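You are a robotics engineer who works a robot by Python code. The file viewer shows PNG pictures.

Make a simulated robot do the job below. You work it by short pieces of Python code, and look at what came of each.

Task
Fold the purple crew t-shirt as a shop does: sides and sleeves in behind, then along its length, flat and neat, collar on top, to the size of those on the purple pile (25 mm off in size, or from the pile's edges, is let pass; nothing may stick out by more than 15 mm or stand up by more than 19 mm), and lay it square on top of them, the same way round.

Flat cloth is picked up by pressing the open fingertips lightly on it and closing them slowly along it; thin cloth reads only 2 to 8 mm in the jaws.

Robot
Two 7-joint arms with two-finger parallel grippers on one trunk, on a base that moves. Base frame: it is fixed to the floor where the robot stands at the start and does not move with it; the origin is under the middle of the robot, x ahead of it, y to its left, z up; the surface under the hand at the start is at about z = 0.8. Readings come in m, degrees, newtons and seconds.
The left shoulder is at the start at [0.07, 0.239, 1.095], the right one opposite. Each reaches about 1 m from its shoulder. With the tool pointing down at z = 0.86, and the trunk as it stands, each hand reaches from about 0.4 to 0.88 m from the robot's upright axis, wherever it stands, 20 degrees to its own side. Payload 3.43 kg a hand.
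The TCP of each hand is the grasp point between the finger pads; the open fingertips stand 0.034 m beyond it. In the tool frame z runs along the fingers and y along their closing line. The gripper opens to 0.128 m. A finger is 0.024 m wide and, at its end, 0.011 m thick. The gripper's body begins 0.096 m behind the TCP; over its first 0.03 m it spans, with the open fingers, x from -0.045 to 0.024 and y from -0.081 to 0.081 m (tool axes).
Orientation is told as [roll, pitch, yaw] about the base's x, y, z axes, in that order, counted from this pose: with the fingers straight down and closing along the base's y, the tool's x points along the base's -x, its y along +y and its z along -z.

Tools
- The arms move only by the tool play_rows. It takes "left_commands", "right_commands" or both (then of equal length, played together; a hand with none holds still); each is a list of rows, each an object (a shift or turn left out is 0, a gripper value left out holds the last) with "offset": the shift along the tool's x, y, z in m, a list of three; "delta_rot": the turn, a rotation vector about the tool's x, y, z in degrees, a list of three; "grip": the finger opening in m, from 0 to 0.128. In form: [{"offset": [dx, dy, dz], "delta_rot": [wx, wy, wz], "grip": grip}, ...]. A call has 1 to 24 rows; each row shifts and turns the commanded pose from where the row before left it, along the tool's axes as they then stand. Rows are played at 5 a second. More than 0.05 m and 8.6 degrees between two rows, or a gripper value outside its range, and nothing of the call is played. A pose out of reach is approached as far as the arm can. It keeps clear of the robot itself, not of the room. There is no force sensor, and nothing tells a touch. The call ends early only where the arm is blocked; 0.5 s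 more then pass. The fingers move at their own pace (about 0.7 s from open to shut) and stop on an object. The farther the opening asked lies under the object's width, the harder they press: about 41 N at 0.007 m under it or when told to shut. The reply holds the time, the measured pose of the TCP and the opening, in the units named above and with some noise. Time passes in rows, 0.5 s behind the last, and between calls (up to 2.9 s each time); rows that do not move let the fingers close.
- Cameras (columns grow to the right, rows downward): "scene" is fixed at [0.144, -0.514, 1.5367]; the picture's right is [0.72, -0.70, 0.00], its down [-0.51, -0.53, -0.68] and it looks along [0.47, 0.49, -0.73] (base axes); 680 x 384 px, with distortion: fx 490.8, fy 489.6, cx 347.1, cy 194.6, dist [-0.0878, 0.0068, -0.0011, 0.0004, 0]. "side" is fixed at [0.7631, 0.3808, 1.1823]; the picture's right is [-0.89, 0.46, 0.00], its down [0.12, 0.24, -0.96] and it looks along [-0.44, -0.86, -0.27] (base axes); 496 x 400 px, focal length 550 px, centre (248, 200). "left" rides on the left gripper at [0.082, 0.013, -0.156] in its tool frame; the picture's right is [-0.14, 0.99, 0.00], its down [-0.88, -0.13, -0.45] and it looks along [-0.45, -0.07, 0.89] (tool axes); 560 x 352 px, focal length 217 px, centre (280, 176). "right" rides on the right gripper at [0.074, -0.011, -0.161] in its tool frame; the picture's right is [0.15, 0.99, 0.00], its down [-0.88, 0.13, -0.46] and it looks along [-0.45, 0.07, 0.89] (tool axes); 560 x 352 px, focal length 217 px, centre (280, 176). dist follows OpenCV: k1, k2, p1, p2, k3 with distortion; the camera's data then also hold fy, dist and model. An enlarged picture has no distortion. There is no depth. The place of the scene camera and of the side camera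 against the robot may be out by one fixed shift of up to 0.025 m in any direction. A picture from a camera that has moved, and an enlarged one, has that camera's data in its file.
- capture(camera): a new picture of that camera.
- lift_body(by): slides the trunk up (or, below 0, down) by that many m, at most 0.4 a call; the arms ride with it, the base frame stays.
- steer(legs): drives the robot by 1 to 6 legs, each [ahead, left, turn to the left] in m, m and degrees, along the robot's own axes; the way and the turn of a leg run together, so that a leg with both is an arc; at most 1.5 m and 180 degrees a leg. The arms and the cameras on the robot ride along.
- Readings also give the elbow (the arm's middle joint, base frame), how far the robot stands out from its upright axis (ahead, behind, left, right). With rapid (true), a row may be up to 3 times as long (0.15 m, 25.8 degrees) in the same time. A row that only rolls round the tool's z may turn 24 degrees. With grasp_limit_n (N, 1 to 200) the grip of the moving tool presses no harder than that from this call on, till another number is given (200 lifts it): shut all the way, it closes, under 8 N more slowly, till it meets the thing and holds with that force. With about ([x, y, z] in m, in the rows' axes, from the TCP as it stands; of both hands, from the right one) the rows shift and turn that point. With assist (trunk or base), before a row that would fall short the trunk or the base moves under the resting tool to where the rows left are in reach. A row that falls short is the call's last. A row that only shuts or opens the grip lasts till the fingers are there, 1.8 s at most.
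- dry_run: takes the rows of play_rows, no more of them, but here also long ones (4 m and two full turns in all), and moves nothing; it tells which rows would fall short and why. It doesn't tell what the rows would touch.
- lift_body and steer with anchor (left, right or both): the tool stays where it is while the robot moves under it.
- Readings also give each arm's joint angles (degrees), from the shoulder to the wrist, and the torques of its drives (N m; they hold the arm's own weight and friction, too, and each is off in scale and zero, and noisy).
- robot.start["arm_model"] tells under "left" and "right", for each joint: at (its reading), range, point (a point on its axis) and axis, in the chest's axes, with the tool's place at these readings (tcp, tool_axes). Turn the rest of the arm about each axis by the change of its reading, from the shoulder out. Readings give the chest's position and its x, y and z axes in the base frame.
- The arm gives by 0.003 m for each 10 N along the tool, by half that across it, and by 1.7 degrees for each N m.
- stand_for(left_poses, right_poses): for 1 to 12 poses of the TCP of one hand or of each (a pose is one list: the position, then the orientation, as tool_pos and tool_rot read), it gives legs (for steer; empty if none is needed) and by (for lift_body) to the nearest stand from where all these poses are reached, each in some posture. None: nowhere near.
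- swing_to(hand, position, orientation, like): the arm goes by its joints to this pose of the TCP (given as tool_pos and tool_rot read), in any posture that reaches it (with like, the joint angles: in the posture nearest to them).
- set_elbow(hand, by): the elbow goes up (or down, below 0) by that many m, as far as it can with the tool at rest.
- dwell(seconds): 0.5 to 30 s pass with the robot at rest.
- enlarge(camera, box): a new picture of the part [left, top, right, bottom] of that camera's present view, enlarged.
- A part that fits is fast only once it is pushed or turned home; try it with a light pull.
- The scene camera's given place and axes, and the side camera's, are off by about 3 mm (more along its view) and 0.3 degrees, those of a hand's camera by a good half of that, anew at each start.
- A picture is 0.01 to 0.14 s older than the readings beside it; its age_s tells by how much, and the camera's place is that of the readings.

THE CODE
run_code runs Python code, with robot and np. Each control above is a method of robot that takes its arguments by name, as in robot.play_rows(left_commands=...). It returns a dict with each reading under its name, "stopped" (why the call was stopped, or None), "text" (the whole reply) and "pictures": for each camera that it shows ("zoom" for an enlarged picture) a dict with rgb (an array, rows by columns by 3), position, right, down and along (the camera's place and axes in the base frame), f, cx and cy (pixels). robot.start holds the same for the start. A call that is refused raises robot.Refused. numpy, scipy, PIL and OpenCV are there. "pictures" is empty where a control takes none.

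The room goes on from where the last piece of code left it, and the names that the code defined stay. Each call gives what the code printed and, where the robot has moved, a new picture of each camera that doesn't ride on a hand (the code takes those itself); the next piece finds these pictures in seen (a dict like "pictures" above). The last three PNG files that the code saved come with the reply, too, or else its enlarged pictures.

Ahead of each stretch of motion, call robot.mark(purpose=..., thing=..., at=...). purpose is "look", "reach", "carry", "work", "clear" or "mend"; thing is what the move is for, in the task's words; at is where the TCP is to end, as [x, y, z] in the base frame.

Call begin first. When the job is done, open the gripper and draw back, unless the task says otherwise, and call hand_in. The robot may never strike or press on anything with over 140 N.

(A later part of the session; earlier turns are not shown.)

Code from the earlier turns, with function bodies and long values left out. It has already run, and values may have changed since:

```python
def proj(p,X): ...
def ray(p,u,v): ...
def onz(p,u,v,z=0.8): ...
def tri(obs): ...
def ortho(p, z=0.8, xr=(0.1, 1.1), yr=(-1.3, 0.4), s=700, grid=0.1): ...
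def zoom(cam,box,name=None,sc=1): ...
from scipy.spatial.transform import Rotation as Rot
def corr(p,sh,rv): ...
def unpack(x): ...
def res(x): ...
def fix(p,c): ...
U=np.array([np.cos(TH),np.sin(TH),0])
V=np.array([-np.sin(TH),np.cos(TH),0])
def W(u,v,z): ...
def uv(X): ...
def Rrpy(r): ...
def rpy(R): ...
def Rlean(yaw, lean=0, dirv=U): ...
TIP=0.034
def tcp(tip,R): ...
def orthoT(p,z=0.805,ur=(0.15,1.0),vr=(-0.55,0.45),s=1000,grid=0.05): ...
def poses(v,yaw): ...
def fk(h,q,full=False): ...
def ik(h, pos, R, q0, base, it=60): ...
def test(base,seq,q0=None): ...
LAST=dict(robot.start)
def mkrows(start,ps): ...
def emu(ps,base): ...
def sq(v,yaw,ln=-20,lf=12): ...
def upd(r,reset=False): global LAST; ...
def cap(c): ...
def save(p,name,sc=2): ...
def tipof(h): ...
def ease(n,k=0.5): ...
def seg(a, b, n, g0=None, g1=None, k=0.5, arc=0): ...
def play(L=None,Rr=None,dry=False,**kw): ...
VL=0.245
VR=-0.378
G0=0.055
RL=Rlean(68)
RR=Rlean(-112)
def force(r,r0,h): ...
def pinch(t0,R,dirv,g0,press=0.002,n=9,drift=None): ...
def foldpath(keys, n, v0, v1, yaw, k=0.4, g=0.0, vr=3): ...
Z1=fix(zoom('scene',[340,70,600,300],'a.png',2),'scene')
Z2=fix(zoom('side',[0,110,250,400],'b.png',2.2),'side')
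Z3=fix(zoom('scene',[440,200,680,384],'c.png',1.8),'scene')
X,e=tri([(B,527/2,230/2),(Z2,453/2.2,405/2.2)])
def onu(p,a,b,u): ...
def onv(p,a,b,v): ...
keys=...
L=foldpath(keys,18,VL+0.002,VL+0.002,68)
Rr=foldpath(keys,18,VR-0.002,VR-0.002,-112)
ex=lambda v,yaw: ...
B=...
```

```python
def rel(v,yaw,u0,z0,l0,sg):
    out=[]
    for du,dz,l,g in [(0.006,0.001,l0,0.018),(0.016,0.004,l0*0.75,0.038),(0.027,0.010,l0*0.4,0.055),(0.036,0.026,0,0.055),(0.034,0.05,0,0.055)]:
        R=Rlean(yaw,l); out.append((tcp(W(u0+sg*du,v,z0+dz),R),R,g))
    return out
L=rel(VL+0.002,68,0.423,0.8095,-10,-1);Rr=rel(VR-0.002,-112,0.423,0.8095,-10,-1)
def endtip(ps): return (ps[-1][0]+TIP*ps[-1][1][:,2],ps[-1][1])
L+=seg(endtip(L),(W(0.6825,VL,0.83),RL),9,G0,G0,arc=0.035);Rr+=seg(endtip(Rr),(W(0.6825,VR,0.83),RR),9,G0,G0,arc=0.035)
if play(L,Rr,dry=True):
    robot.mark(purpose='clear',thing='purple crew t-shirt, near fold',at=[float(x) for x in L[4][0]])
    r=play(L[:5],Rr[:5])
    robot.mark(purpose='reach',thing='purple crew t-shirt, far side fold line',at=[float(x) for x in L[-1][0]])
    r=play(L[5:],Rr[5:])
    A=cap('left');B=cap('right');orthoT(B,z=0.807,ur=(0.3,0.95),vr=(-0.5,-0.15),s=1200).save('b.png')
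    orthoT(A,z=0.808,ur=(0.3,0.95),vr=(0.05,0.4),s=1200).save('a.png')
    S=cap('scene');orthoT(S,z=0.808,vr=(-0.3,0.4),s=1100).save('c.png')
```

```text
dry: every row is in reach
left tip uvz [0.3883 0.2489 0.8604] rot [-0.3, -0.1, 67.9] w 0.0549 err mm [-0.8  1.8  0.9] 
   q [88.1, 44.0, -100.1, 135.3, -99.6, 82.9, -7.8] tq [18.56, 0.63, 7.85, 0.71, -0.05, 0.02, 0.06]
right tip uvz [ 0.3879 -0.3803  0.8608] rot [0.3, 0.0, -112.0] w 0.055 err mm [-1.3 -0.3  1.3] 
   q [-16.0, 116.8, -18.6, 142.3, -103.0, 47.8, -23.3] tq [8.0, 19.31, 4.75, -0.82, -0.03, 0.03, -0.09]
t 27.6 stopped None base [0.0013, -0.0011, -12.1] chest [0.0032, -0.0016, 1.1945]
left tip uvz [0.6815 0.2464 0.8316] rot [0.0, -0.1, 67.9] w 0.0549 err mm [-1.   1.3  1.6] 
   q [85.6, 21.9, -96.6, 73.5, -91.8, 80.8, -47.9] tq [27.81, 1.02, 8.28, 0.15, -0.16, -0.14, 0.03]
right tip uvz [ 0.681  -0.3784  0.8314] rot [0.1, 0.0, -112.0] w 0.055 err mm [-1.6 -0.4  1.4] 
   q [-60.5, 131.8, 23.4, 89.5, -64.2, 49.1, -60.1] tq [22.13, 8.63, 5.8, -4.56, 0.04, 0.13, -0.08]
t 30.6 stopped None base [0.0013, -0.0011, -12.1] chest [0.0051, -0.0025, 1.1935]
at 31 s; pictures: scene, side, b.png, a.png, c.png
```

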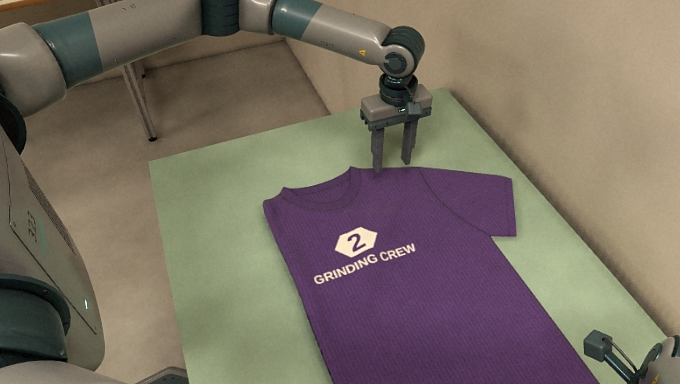

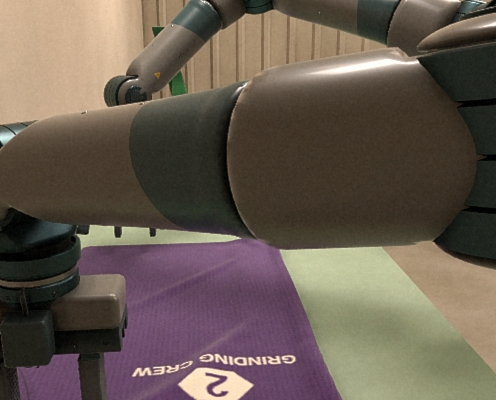

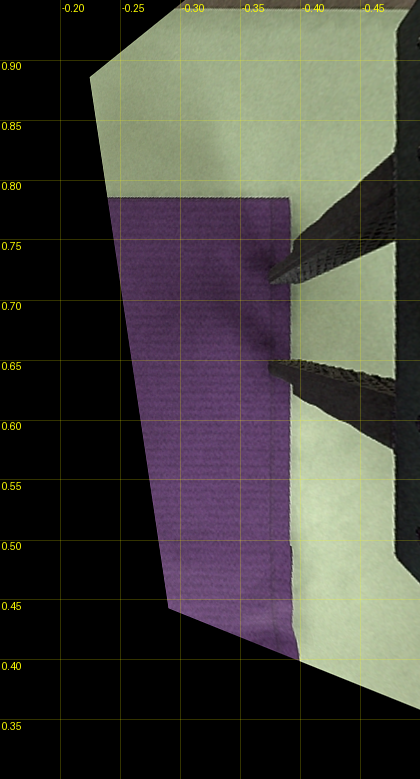

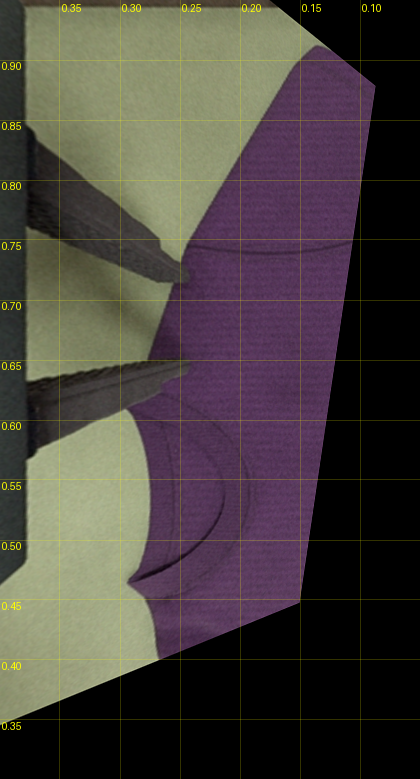

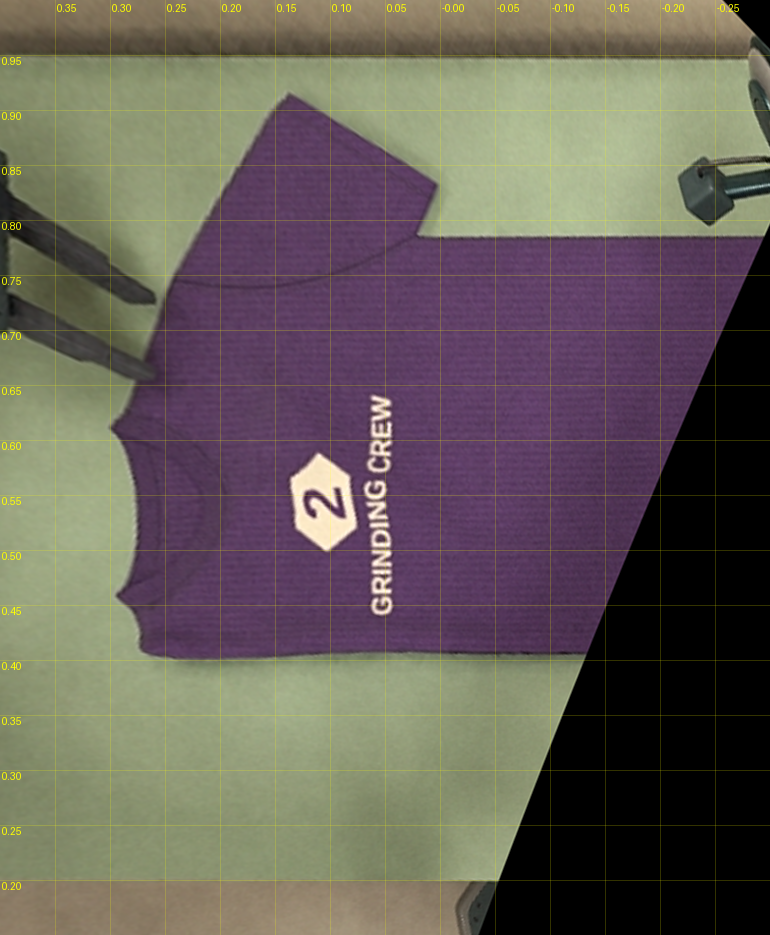

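```python
Z1=fix(zoom('scene',[240,150,460,330],'a.png',1.8),'scene')
Z2=fix(zoom('side',[120,225,360,400],'b.png',2.2),'side')
save(A,'c.png')
```

```text
at 31 s; pictures: a.png, b.png, c.png
```

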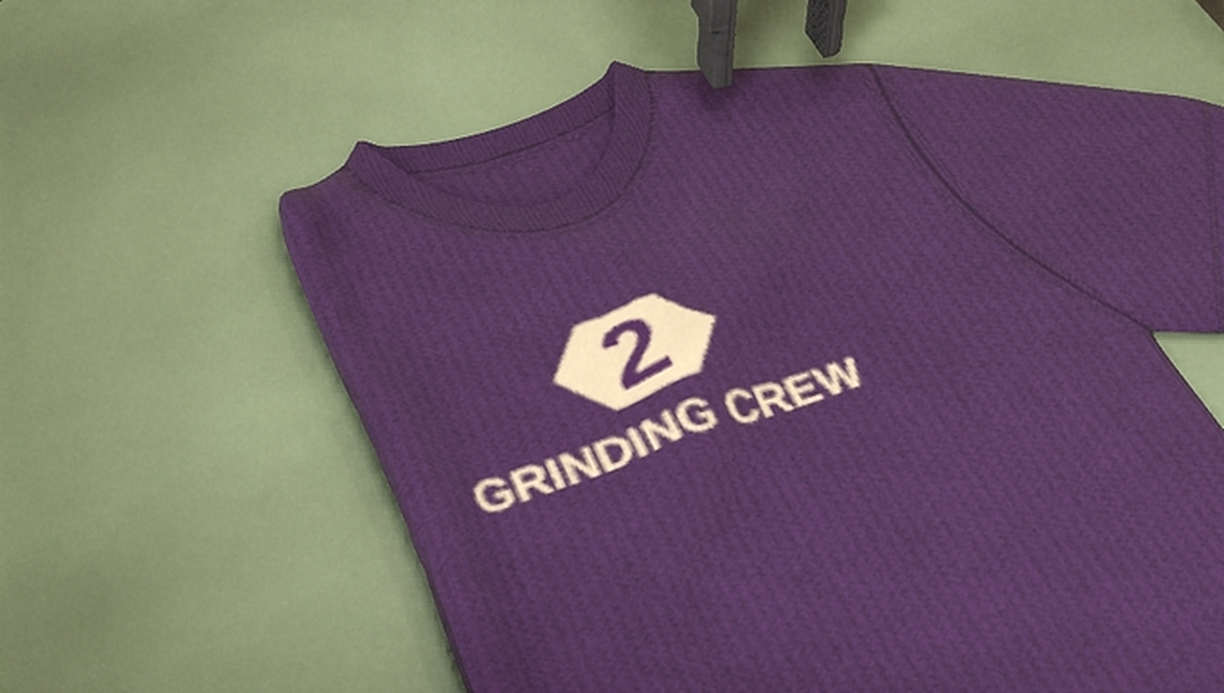

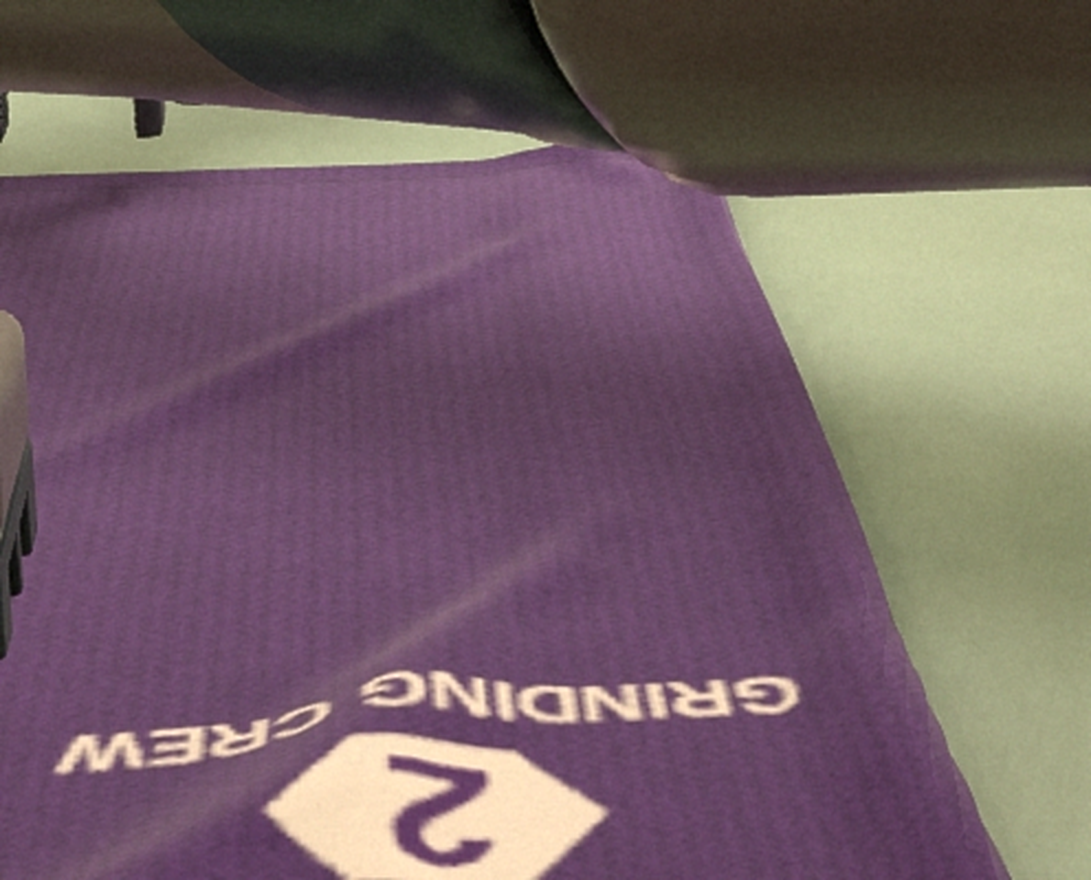

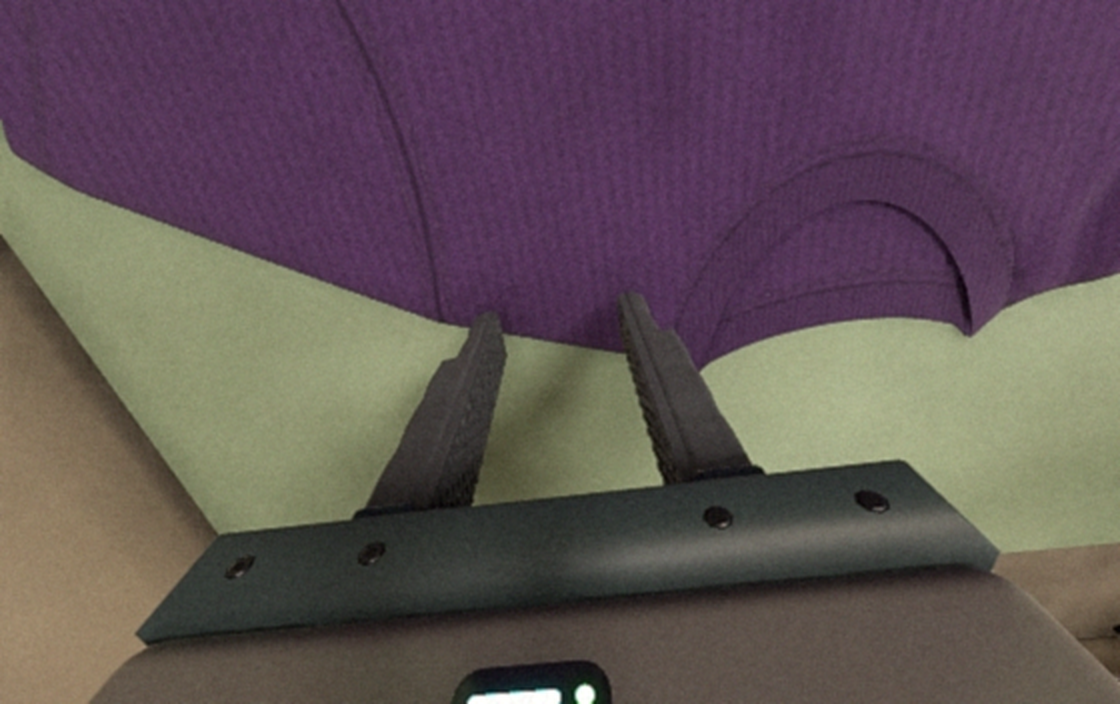

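```python
def pinch(t0,R,dirv,g0,n=9,drift=None):
    drift=(g0-0.004)/2 if drift is None else drift
    out=[]
    for i in range(0,n+1):
        g=g0*(1-i/n); s=min(1,(g0*(i+1)/n)/(g0-0.004))
        out.append((tcp(t0+dirv*drift*s,R),R,g))
    out.append(out[-1]); return out
UF=0.688;VL2=0.240;VR2=-0.375;ZG=0.7985
L=seg((tipof('left'),RL),(W(UF,VL2,0.803),RL),3,G0,G0)+seg((W(UF,VL2,0.803),RL),(W(UF,VL2,ZG),RL),1,G0,G0)+pinch(W(UF,VL2,ZG),RL,-U,G0)
Rr=seg((tipof('right'),RR),(W(UF,VR2,0.803),RR),3,G0,G0)+seg((W(UF,VR2,0.803),RR),(W(UF,VR2,ZG),RR),1,G0,G0)+pinch(W(UF,VR2,ZG),RR,-U,G0)
UP=UF-0.0255
kup=[(UP,ZG,0),(UP-0.012,0.83,0),(UP-0.072,0.90,0),(UP-0.152,0.976,0),(UP-0.222,1.022,0)]
kdn=[(UP-0.222,1.022,0),(UP-0.208,1.002,0),(UP-0.175,0.972,1),(UP-0.112,0.908,4),(UP-0.08,0.880,5),(UP-0.035,0.842,7),(UP-0.010,0.820,8),(UP+0.002,0.8095,8)]
ok=play(L[3:4]+L[-1:]+foldpath(kup,6,VL2,VL2,68)+foldpath(kdn,8,VL2,VL2,68)+rel(VL2,68,UP,0.8095,8,1),Rr[3:4]+Rr[-1:]+foldpath(kup,6,VR2,VR2,-112)+foldpath(kdn,8,VR2,VR2,-112)+rel(VR2,-112,UP,0.8095,8,1),dry=True)
if ok:
    robot.mark(purpose='reach',thing='purple crew t-shirt, pinch on the far fold line',at=[float(x) for x in L[-1][0]])
    r=play(L,Rr)
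    A=cap('left');B=cap('right');save(A,'a.png');save(B,'b.png')
    S=cap('scene');orthoT(S,z=0.808,vr=(-0.3,0.4),s=1100).save('c.png')
```

```text
dry: every row is in reach
left tip uvz [0.6626 0.2414 0.8025] rot [-0.2, -0.2, 68.0] w 0.0039 err mm [-0.1  1.3  4. ] 
   q [83.4, 23.0, -97.6, 77.4, -94.2, 78.6, -44.6] tq [23.52, 1.13, 6.52, -0.26, -0.04, 0.17, -0.12]
right tip uvz [ 0.6625 -0.3746  0.8029] rot [0.2, 0.2, -111.8] w 0.0034 err mm [-0.1  0.3  4.4] 
   q [-62.1, 131.7, 21.6, 92.4, -66.6, 44.6, -57.4] tq [18.59, 7.27, 3.98, -2.94, 0.16, 0.32, -0.07]
t 34.0 stopped None base [0.0013, -0.0011, -12.1] chest [0.0043, -0.0021, 1.1936]
at 34 s; pictures: scene, side, a.png, b.png, c.png
```

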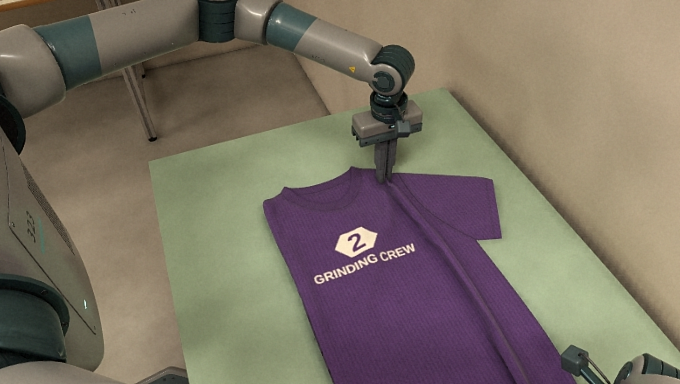

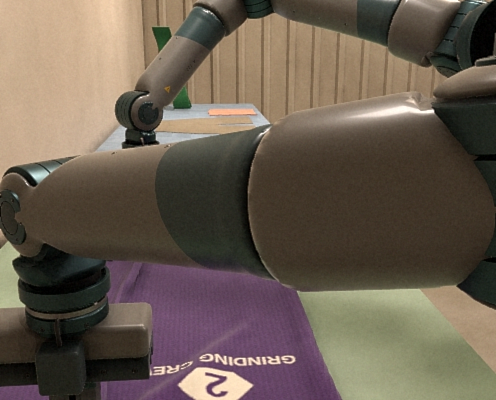

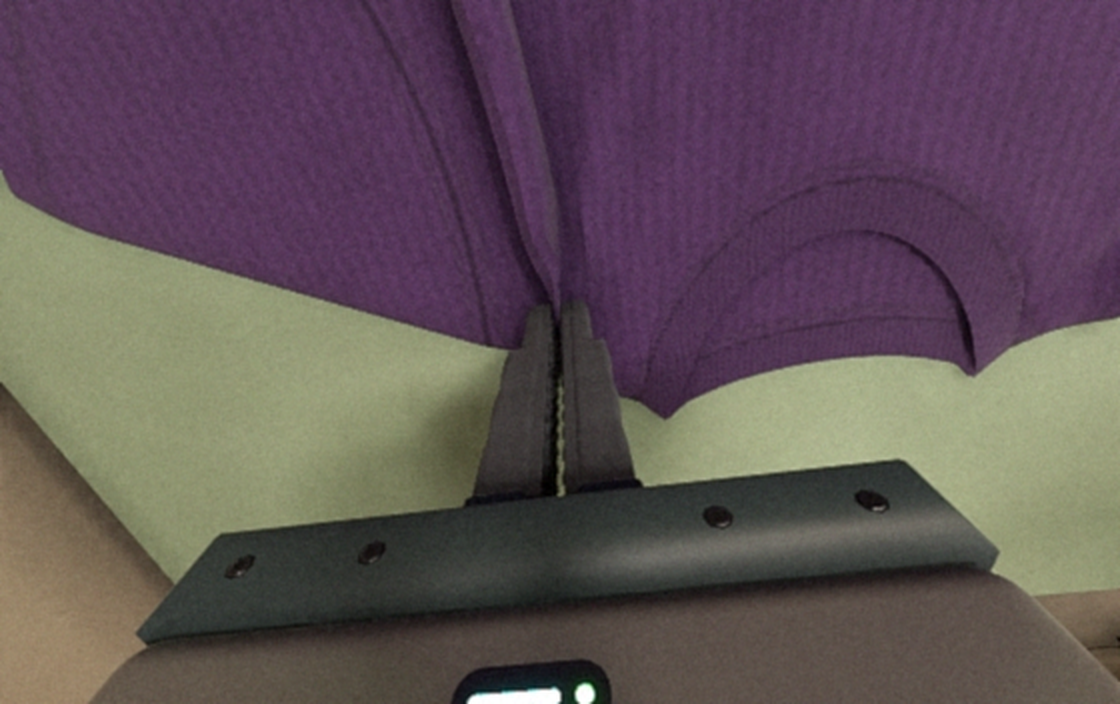

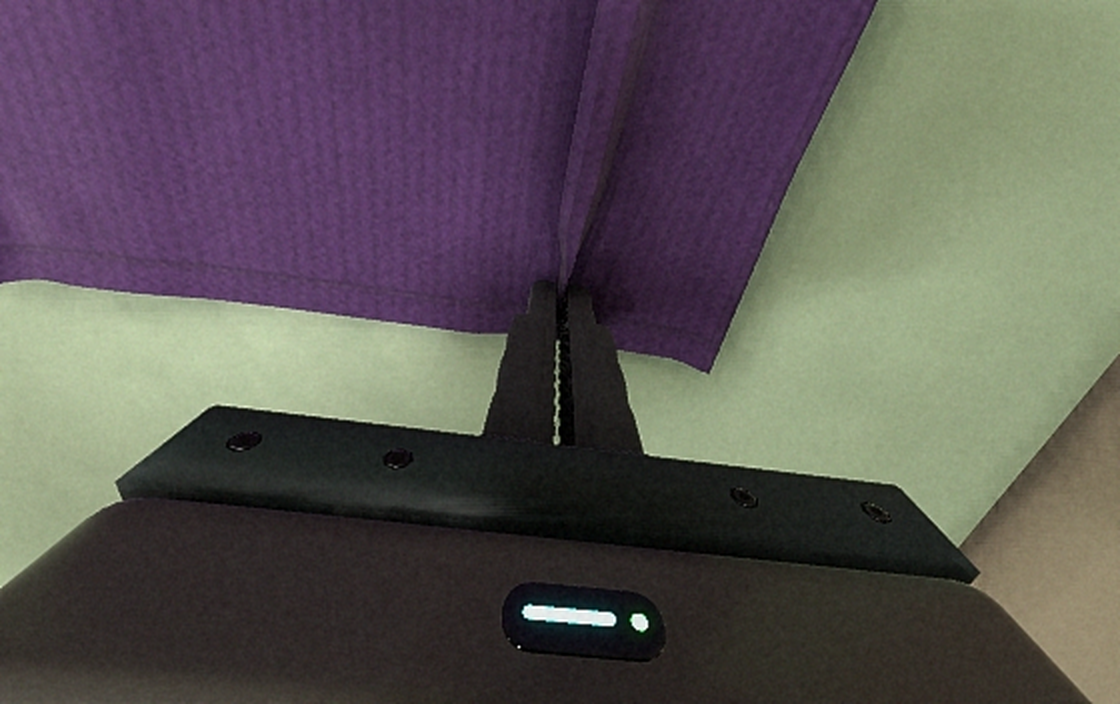

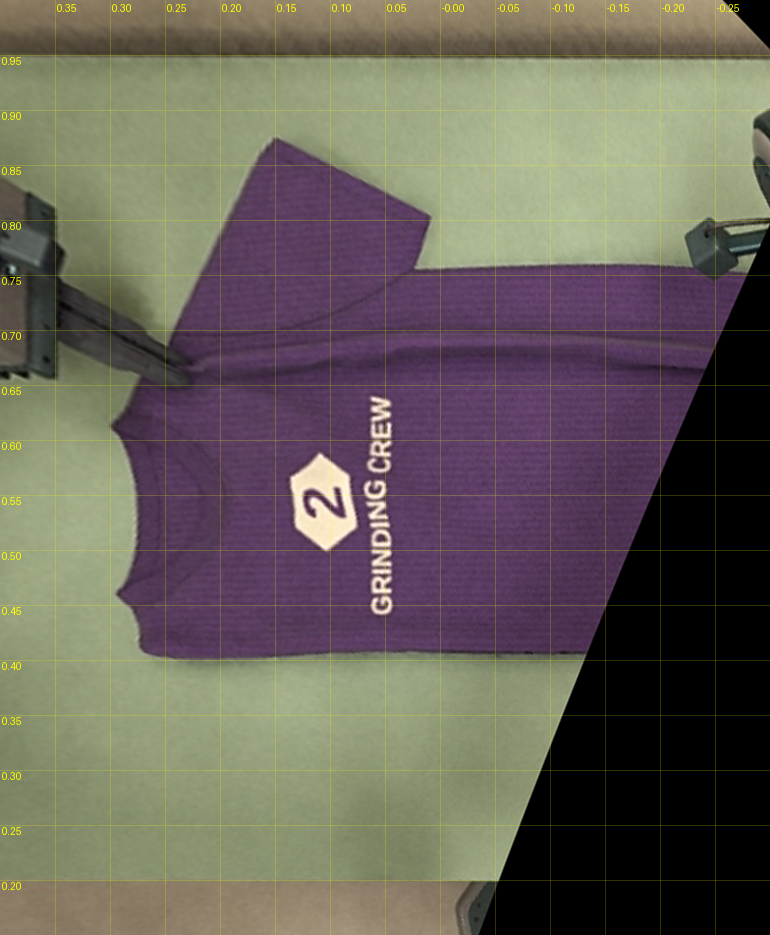

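```python
print(uv(onz(B,709/2,372/2,0.803)))
L=foldpath(kup,12,VL2,VL2+0.002,68);Rr=foldpath(kup,12,VR2,VR2-0.002,-112)
robot.mark(purpose='work',thing='purple crew t-shirt: fold the far side and sleeve in behind',at=[float(x) for x in L[-1][0]])
r=play(L,Rr)
A=cap('left');B=cap('right');save(A,'a.png');save(B,'b.png')
Z2=fix(zoom('side',[130,110,440,400],'c.png',2.2),'side')
```

```text
[ 0.7441689  -0.39762529  0.803     ]
left tip uvz [0.439  0.2432 1.0229] rot [0.0, -0.2, 67.9] w 0.0039 err mm [-1.5  1.1  0.9] 
   q [103.4, 41.0, -89.3, 125.1, -76.5, 92.1, -15.6] tq [20.06, 0.21, 8.2, -2.87, -0.06, 0.26, -0.04]
right tip uvz [ 0.4389 -0.3771  1.0237] rot [0.0, -0.1, -111.8] w 0.0034 err mm [-1.6 -0.   1.7] 
   q [2.3, 121.5, -6.1, 133.3, -68.2, 66.7, -44.0] tq [7.6, 19.17, 6.18, -4.77, -0.21, 0.07, -0.03]
t 37.5 stopped None base [0.0013, -0.0011, -12.1] chest [0.0032, -0.0017, 1.195]
at 38 s; pictures: scene, side, a.png, b.png, c.png
```

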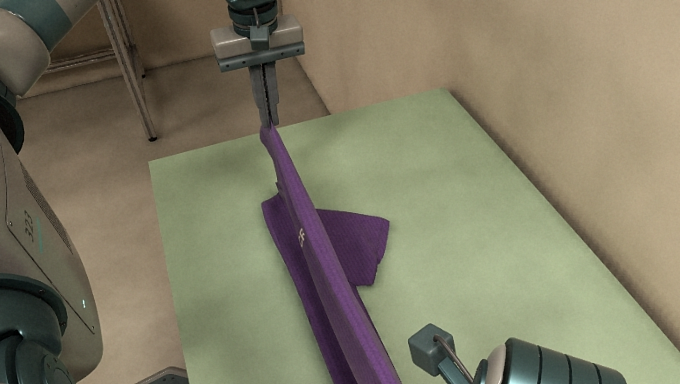

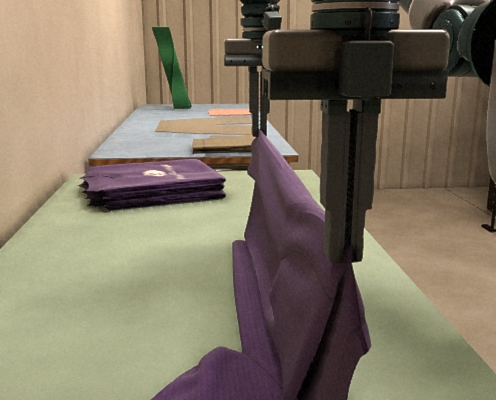

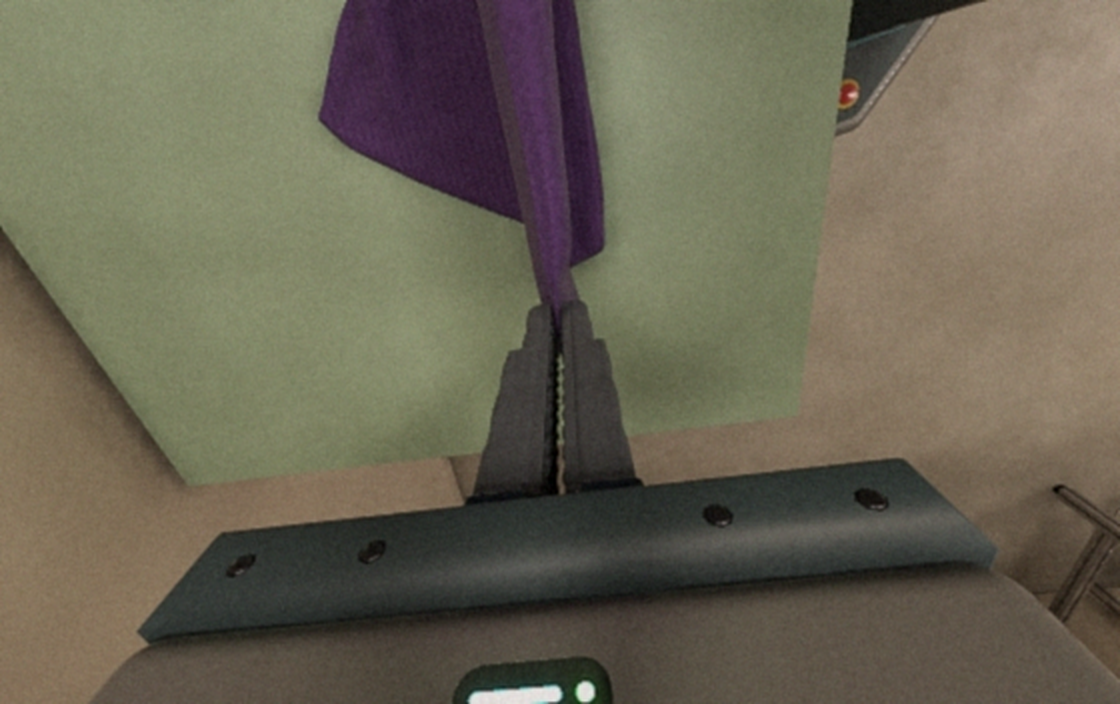

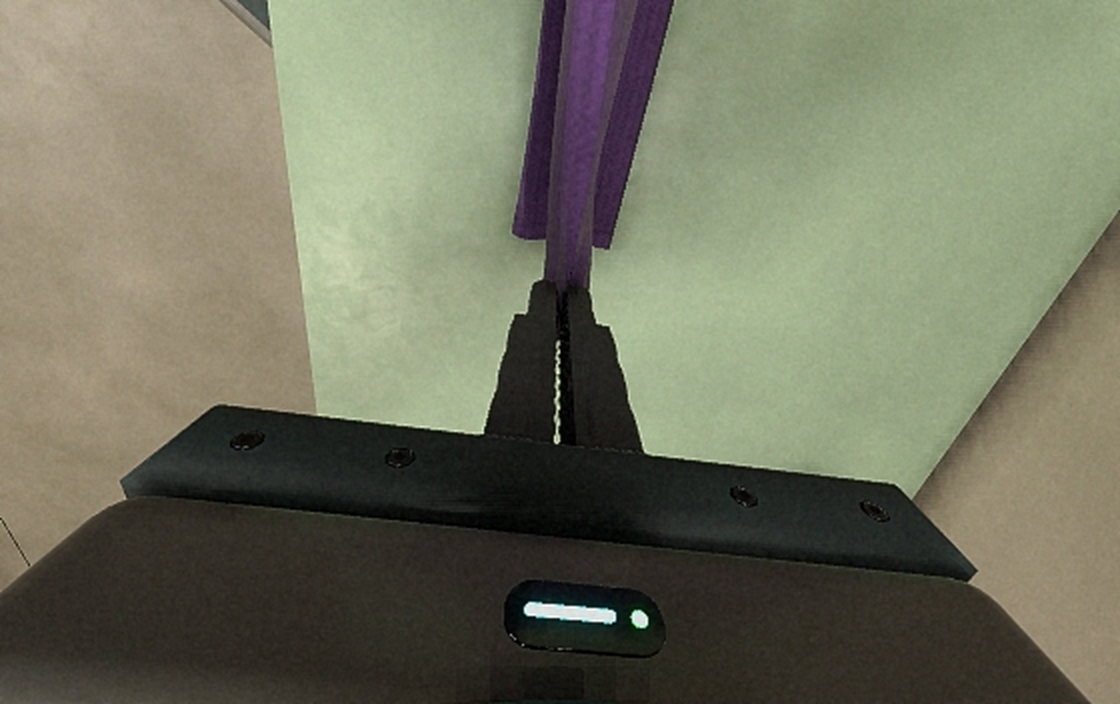

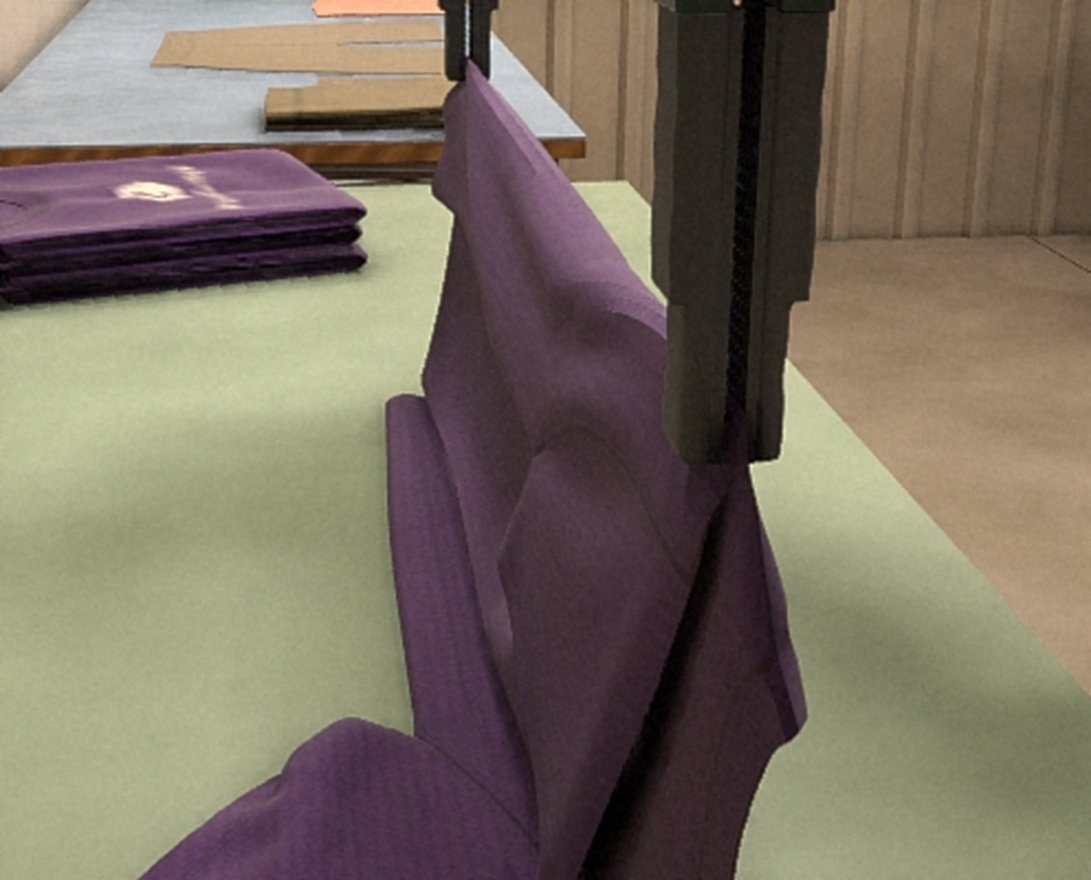

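```python
print(uv(onz(B,610/2,248/2,0.805)),uv(onz(B,513/2,235/2,0.808)),uv(onz(B,672/2,3/2,0.805)),uv(onz(B,541/2,3/2,0.808)))
Z3=zoom('right',[235,70,335,140],'a.png',2)
Z4=fix(zoom('side',[205,215,290,290],'b.png',2),'side')
Z5=fix(zoom('scene',[290,190,430,330],'c.png',1.8),'scene')
print(uv(onz(A,320/2,118/2,0.805)))
```

```text
[ 0.49052934 -0.39357188  0.805     ] [ 0.39811629 -0.39458025  0.808     ] [ 0.4994137  -0.20435803  0.805     ] [ 0.4014738  -0.21990821  0.808     ]
[0.62212291 0.12347355 0.805     ]
at 38 s; pictures: a.png, b.png, c.png
```

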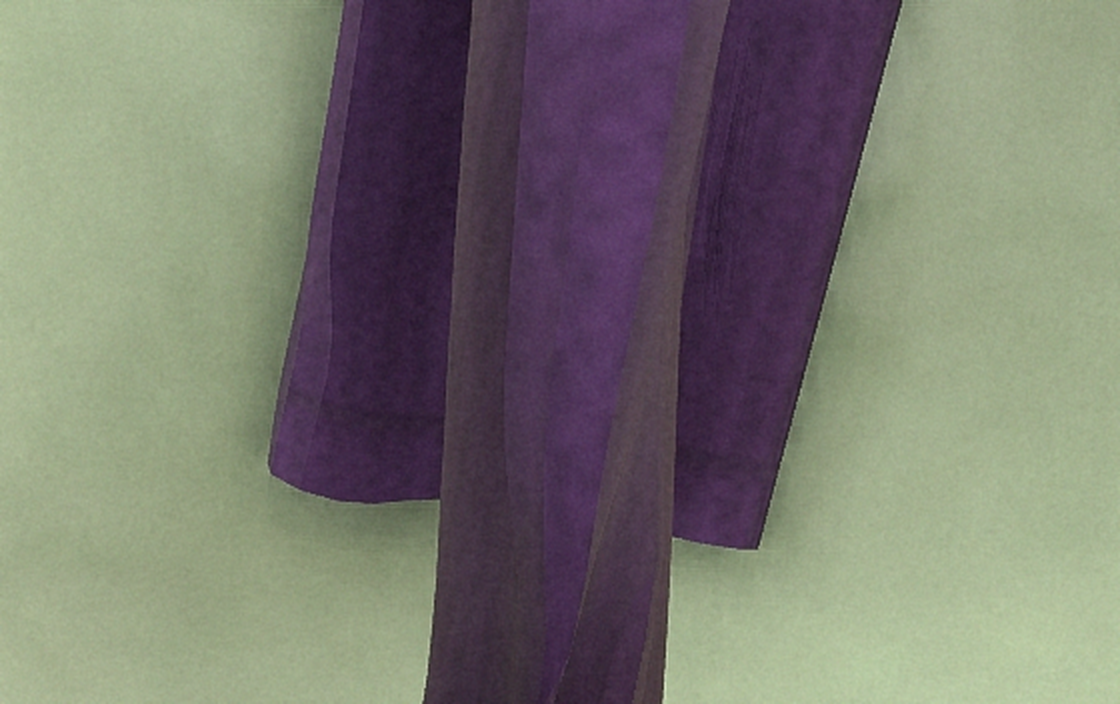

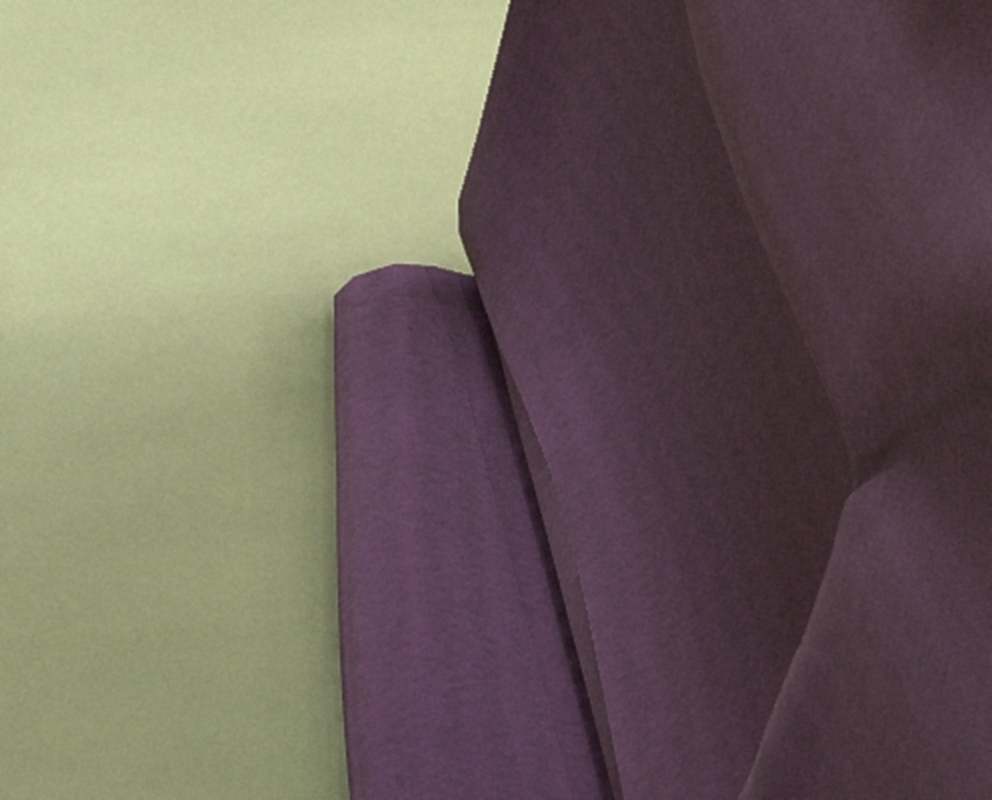

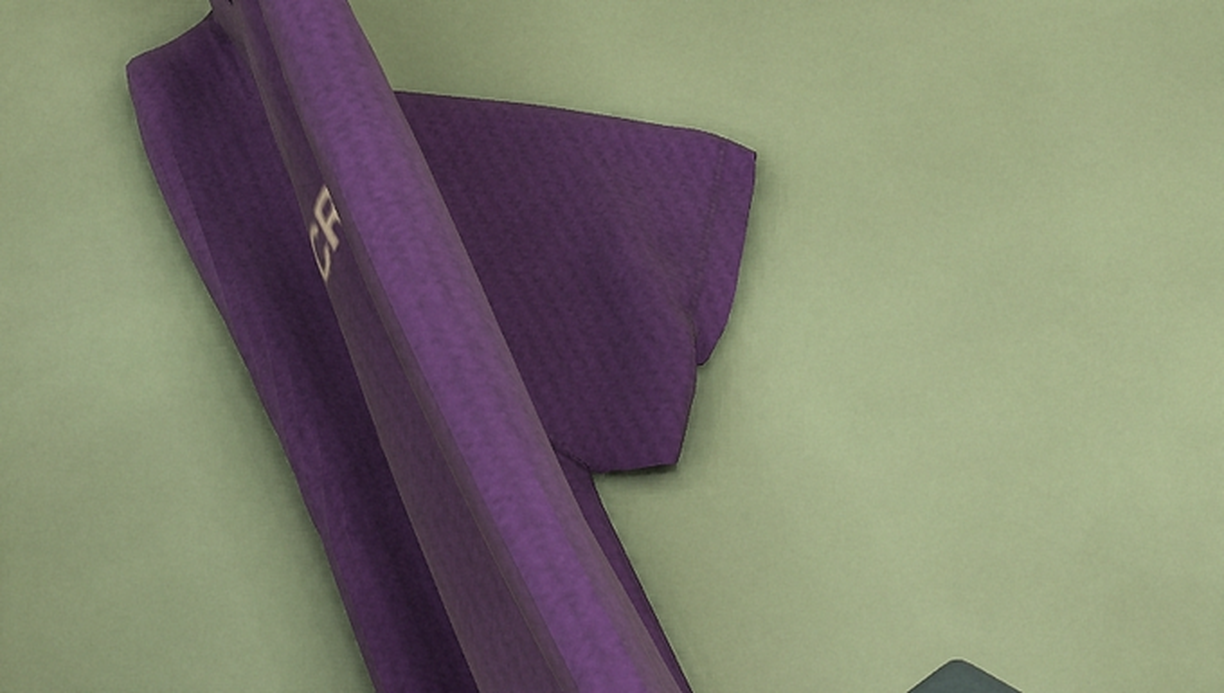

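```python
kdn=[(UP-0.222,1.022,0),(UP-0.215,1.001,2),(UP-0.170,0.955,6),(UP-0.113,0.900,9),(UP-0.062,0.855,10),(UP-0.022,0.825,9),(UP+0.002,0.8095,8)]
L=foldpath(kdn,15,VL2+0.002,VL2+0.002,68);Rr=foldpath(kdn,15,VR2-0.002,VR2-0.002,-112)
if play(L,Rr,dry=True):
    robot.mark(purpose='work',thing='purple crew t-shirt: fold the far side and sleeve in behind',at=[float(x) for x in L[-1][0]])
    r=play(L,Rr)
    A=cap('left');B=cap('right');save(A,'a.png');save(B,'b.png')
    S=cap('scene');orthoT(S,z=0.81,vr=(-0.3,0.4),s=1100).save('c.png')
```

```text
dry: every row is in reach
left tip uvz [0.6628 0.2438 0.8112] rot [7.9, -0.1, 67.8] w 0.0039 err mm [-1.7  1.7  1.7] 
   q [83.8, 18.9, -97.0, 66.9, -87.2, 85.5, -52.1] tq [27.7, 0.02, 7.51, -0.72, -0.1, 0.12, -0.05]
right tip uvz [ 0.6629 -0.3772  0.8119] rot [-8.0, 0.0, -111.9] w 0.0034 err mm [-1.6 -0.2  2.4] 
   q [-65.5, 134.0, 25.0, 83.9, -56.9, 55.4, -66.2] tq [23.01, 7.58, 4.95, -4.84, -0.12, 0.1, 0.01]
t 42.2 stopped None base [0.0012, -0.0011, -12.1] chest [0.0049, -0.0024, 1.1938]
at 42 s; pictures: scene, side, a.png, b.png, c.png
```

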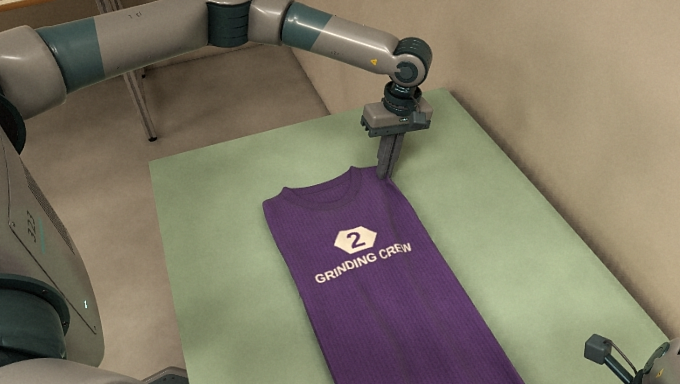

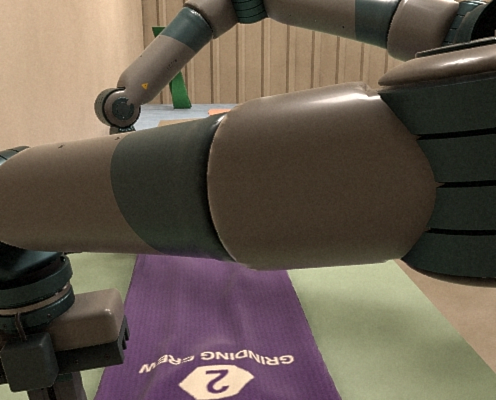

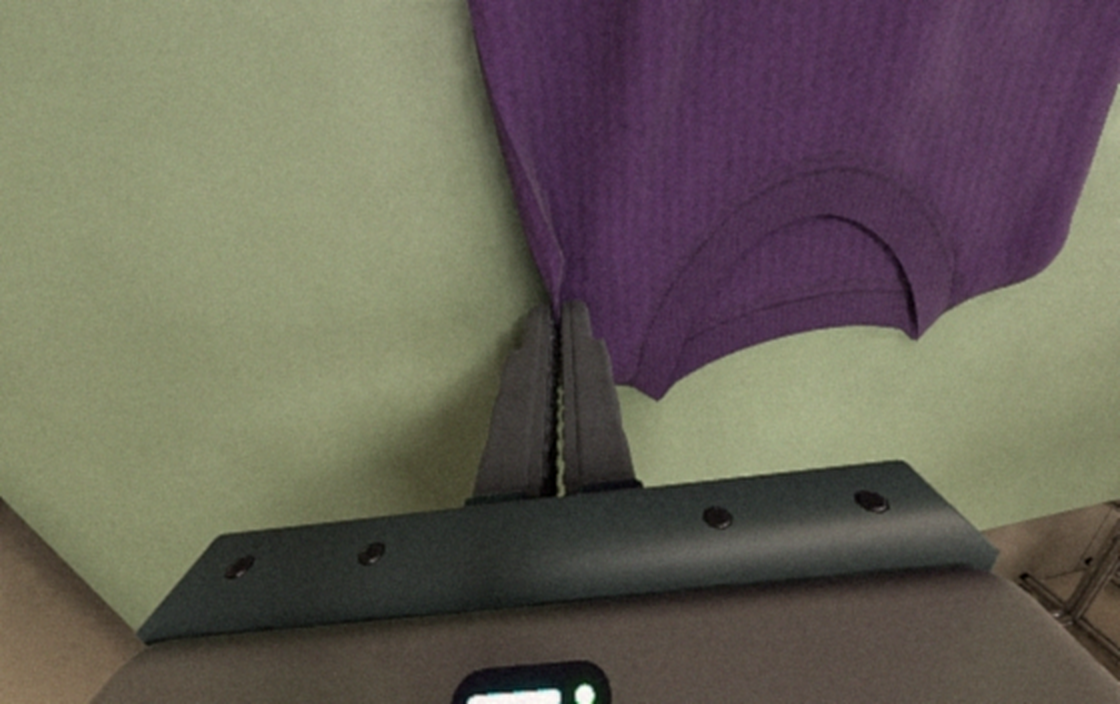

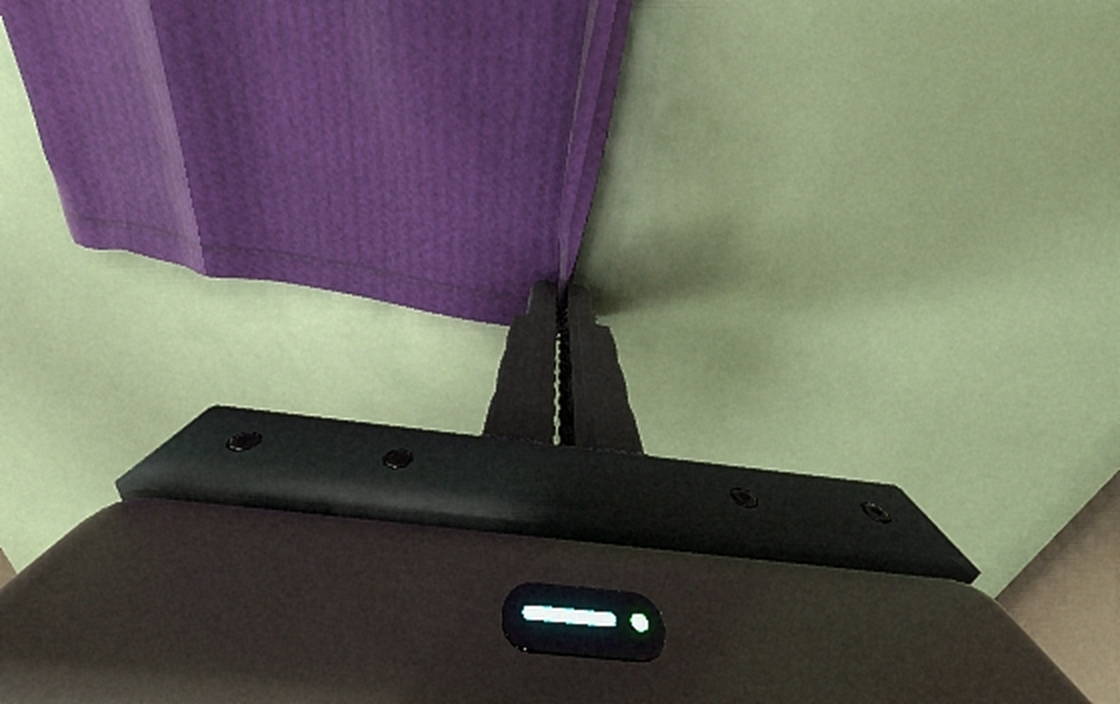

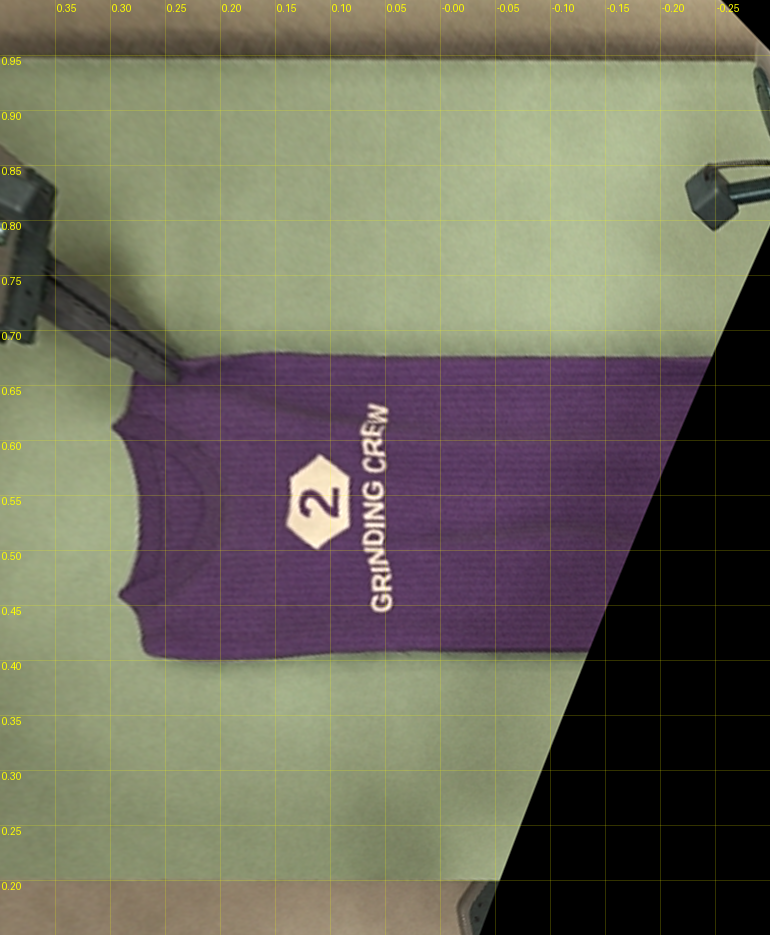

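```python
def curbase(): 
    c=LAST['chest position']; return (c[0],c[1],LAST['robot x, y, heading'][2],c[2])
base=curbase()
RM=Rlean(158)
qA=np.array(LAST['right_joint angles'])
qA,e,_=ik('right',tcp(W(0.69,-0.375,0.90),RR),RR,qA,base);print(qA,e)
qB,e,el=ik('right',tcp(W(0.64,-0.065,0.90),RM),RM,[80,40,-90,100,-95,80,50],base);print(qB,e,uv(el))
Rb=Rot.from_euler('z',base[2],degrees=True).as_matrix();cb=np.array([base[0],base[1],base[3]])
for s in np.linspace(0,1,9):
    T,A_,pts,_=fk('right',qA+(qB-qA)*s,True); print(uv(Rb@T+cb).round(2),uv(Rb@A_[:,2]).round(2),uv(Rb@pts[3]+cb).round(2))
q,e,el=ik('right',tcp(W(0.64,-0.065,0.80),RM),RM,qA,base,it=200);print('famA',q.round(),e)
q,e,el=ik('left',tcp(W(0.447,-0.065,0.80),RM),RM,np.array(LAST['left_joint angles'])+[0,0,0,0,0,0,90],base,it=200);print('left',q.round(),e,uv(el))
```

```text
[-54.27022369 133.02262607  22.53300481  88.01376694 -59.10801251
  55.27298355 -63.51061149] 1.1300604025062928e-16
[ 89.87024463  35.32450161 -93.93484294  98.67031604 -90.46042866
  86.03439632  73.26026408] 3.335372672737077e-16 [ 0.51213775 -0.37714905  1.19351805]
[ 0.69 -0.38  0.93] [-0.  0. -1.] [ 0.42 -0.48  1.35]
[ 0.64 -0.51  0.97] [ 0.04 -0.02 -1.  ] [ 0.33 -0.56  1.36]
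[ 0.57 -0.58  0.95] [ 0.04  0.06 -1.  ] [ 0.25 -0.61  1.31]
[ 0.53 -0.57  0.88] [ 0.01  0.21 -0.98] [ 0.21 -0.64  1.23]
[ 0.53 -0.49  0.82] [-0.05  0.35 -0.93] [ 0.23 -0.63  1.14]
[ 0.56 -0.37  0.8 ] [-0.13  0.43 -0.89] [ 0.29 -0.6   1.08]
[ 0.59 -0.24  0.81] [-0.19  0.39 -0.9 ] [ 0.37 -0.54  1.07]
[ 0.62 -0.13  0.86] [-0.17  0.24 -0.96] [ 0.46 -0.46  1.1 ]
[ 0.64 -0.06  0.93] [ 0.  0. -1.] [ 0.51 -0.38  1.19]
famA [-64. 145.  43.  99. -77.  48.  73.] 0.1500643567403766
left [  83.   -3. -102.  102. -100.   80.   97.] 1.176229009130848e-16 [0.45384128 0.26720558 1.13366106]
at 42 s; pictures: none, as the robot has not moved
```

```python
u1=UP+0.009
def pre(v,yaw): R=Rlean(yaw,7); return [(tcp(W(u1,v,0.8095),R),R,0.0)]
L=pre(VL2+0.002,68)+rel(VL2+0.002,68,u1,0.8095,7,1);Rr=pre(VR2-0.002,-112)+rel(VR2-0.002,-112,u1,0.8095,7,1)
# keep the hands from going farther out than needed
L2=seg(endtip(L),(W(0.47,0.0,0.94),RM),13,G0,G0,arc=0.02,k=0.3);R2_=seg(endtip(Rr),(W(0.64,-0.375,0.97),RM),13,G0,G0,k=0.3)
if play(L+L2,Rr+R2_,dry=True):
    robot.mark(purpose='clear',thing='purple crew t-shirt, far fold',at=[float(x) for x in L[-1][0]])
    r=play(L,Rr)
    robot.mark(purpose='reach',thing='purple crew t-shirt, middle of its length',at=[float(x) for x in L2[-1][0]])
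    r=play(L2,R2_)
    A=cap('left');B=cap('right');save(A,'a.png');save(B,'b.png')
    S=cap('scene');orthoT(S,z=0.81,vr=(-0.3,0.4),s=1100).save('c.png')
```

```text
dry: every row is in reach
left tip uvz [0.7039 0.2435 0.8609] rot [-0.1, 0.0, 67.9] w 0.055 err mm [-1.7  1.5  1.4] 
   q [87.6, 19.4, -95.5, 68.1, -89.9, 83.0, -51.1] tq [29.24, 0.28, 8.17, -1.08, 0.0, 0.09, -0.02]
right tip uvz [ 0.7045 -0.3775  0.8611] rot [0.1, 0.1, -111.8] w 0.0549 err mm [-1.1 -0.6  1.6] 
   q [-58.8, 134.6, 22.3, 85.1, -58.0, 51.5, -65.2] tq [23.34, 9.07, 5.84, -5.56, -0.02, 0.1, -0.08]
t 43.9 stopped None base [0.0012, -0.0011, -12.1] chest [0.0055, -0.0027, 1.194]
left tip uvz [0.4685 0.0018 0.9412] rot [0.0, 0.2, 158.2] w 0.055 err mm [-1.7  1.8  1.2] 
   q [97.1, 6.9, -94.7, 109.9, -85.2, 84.0, 92.8] tq [21.79, 0.97, 8.55, -1.35, -0.14, -0.02, 0.0]
right tip uvz [ 0.638  -0.375   0.9727] rot [-0.1, 0.1, 158.2] w 0.0549 err mm [-2.1 -0.   2.7] 
   q [-36.8, 133.7, 12.0, 100.1, -56.3, 56.0, 28.5] tq [19.64, 13.65, 5.57, -4.99, -0.14, -0.05, 0.07]
t 48.0 stopped None base [0.0013, -0.0011, -12.1] chest [0.0043, -0.0031, 1.1952]
at 48 s; pictures: scene, side, a.png, b.png, c.png
```

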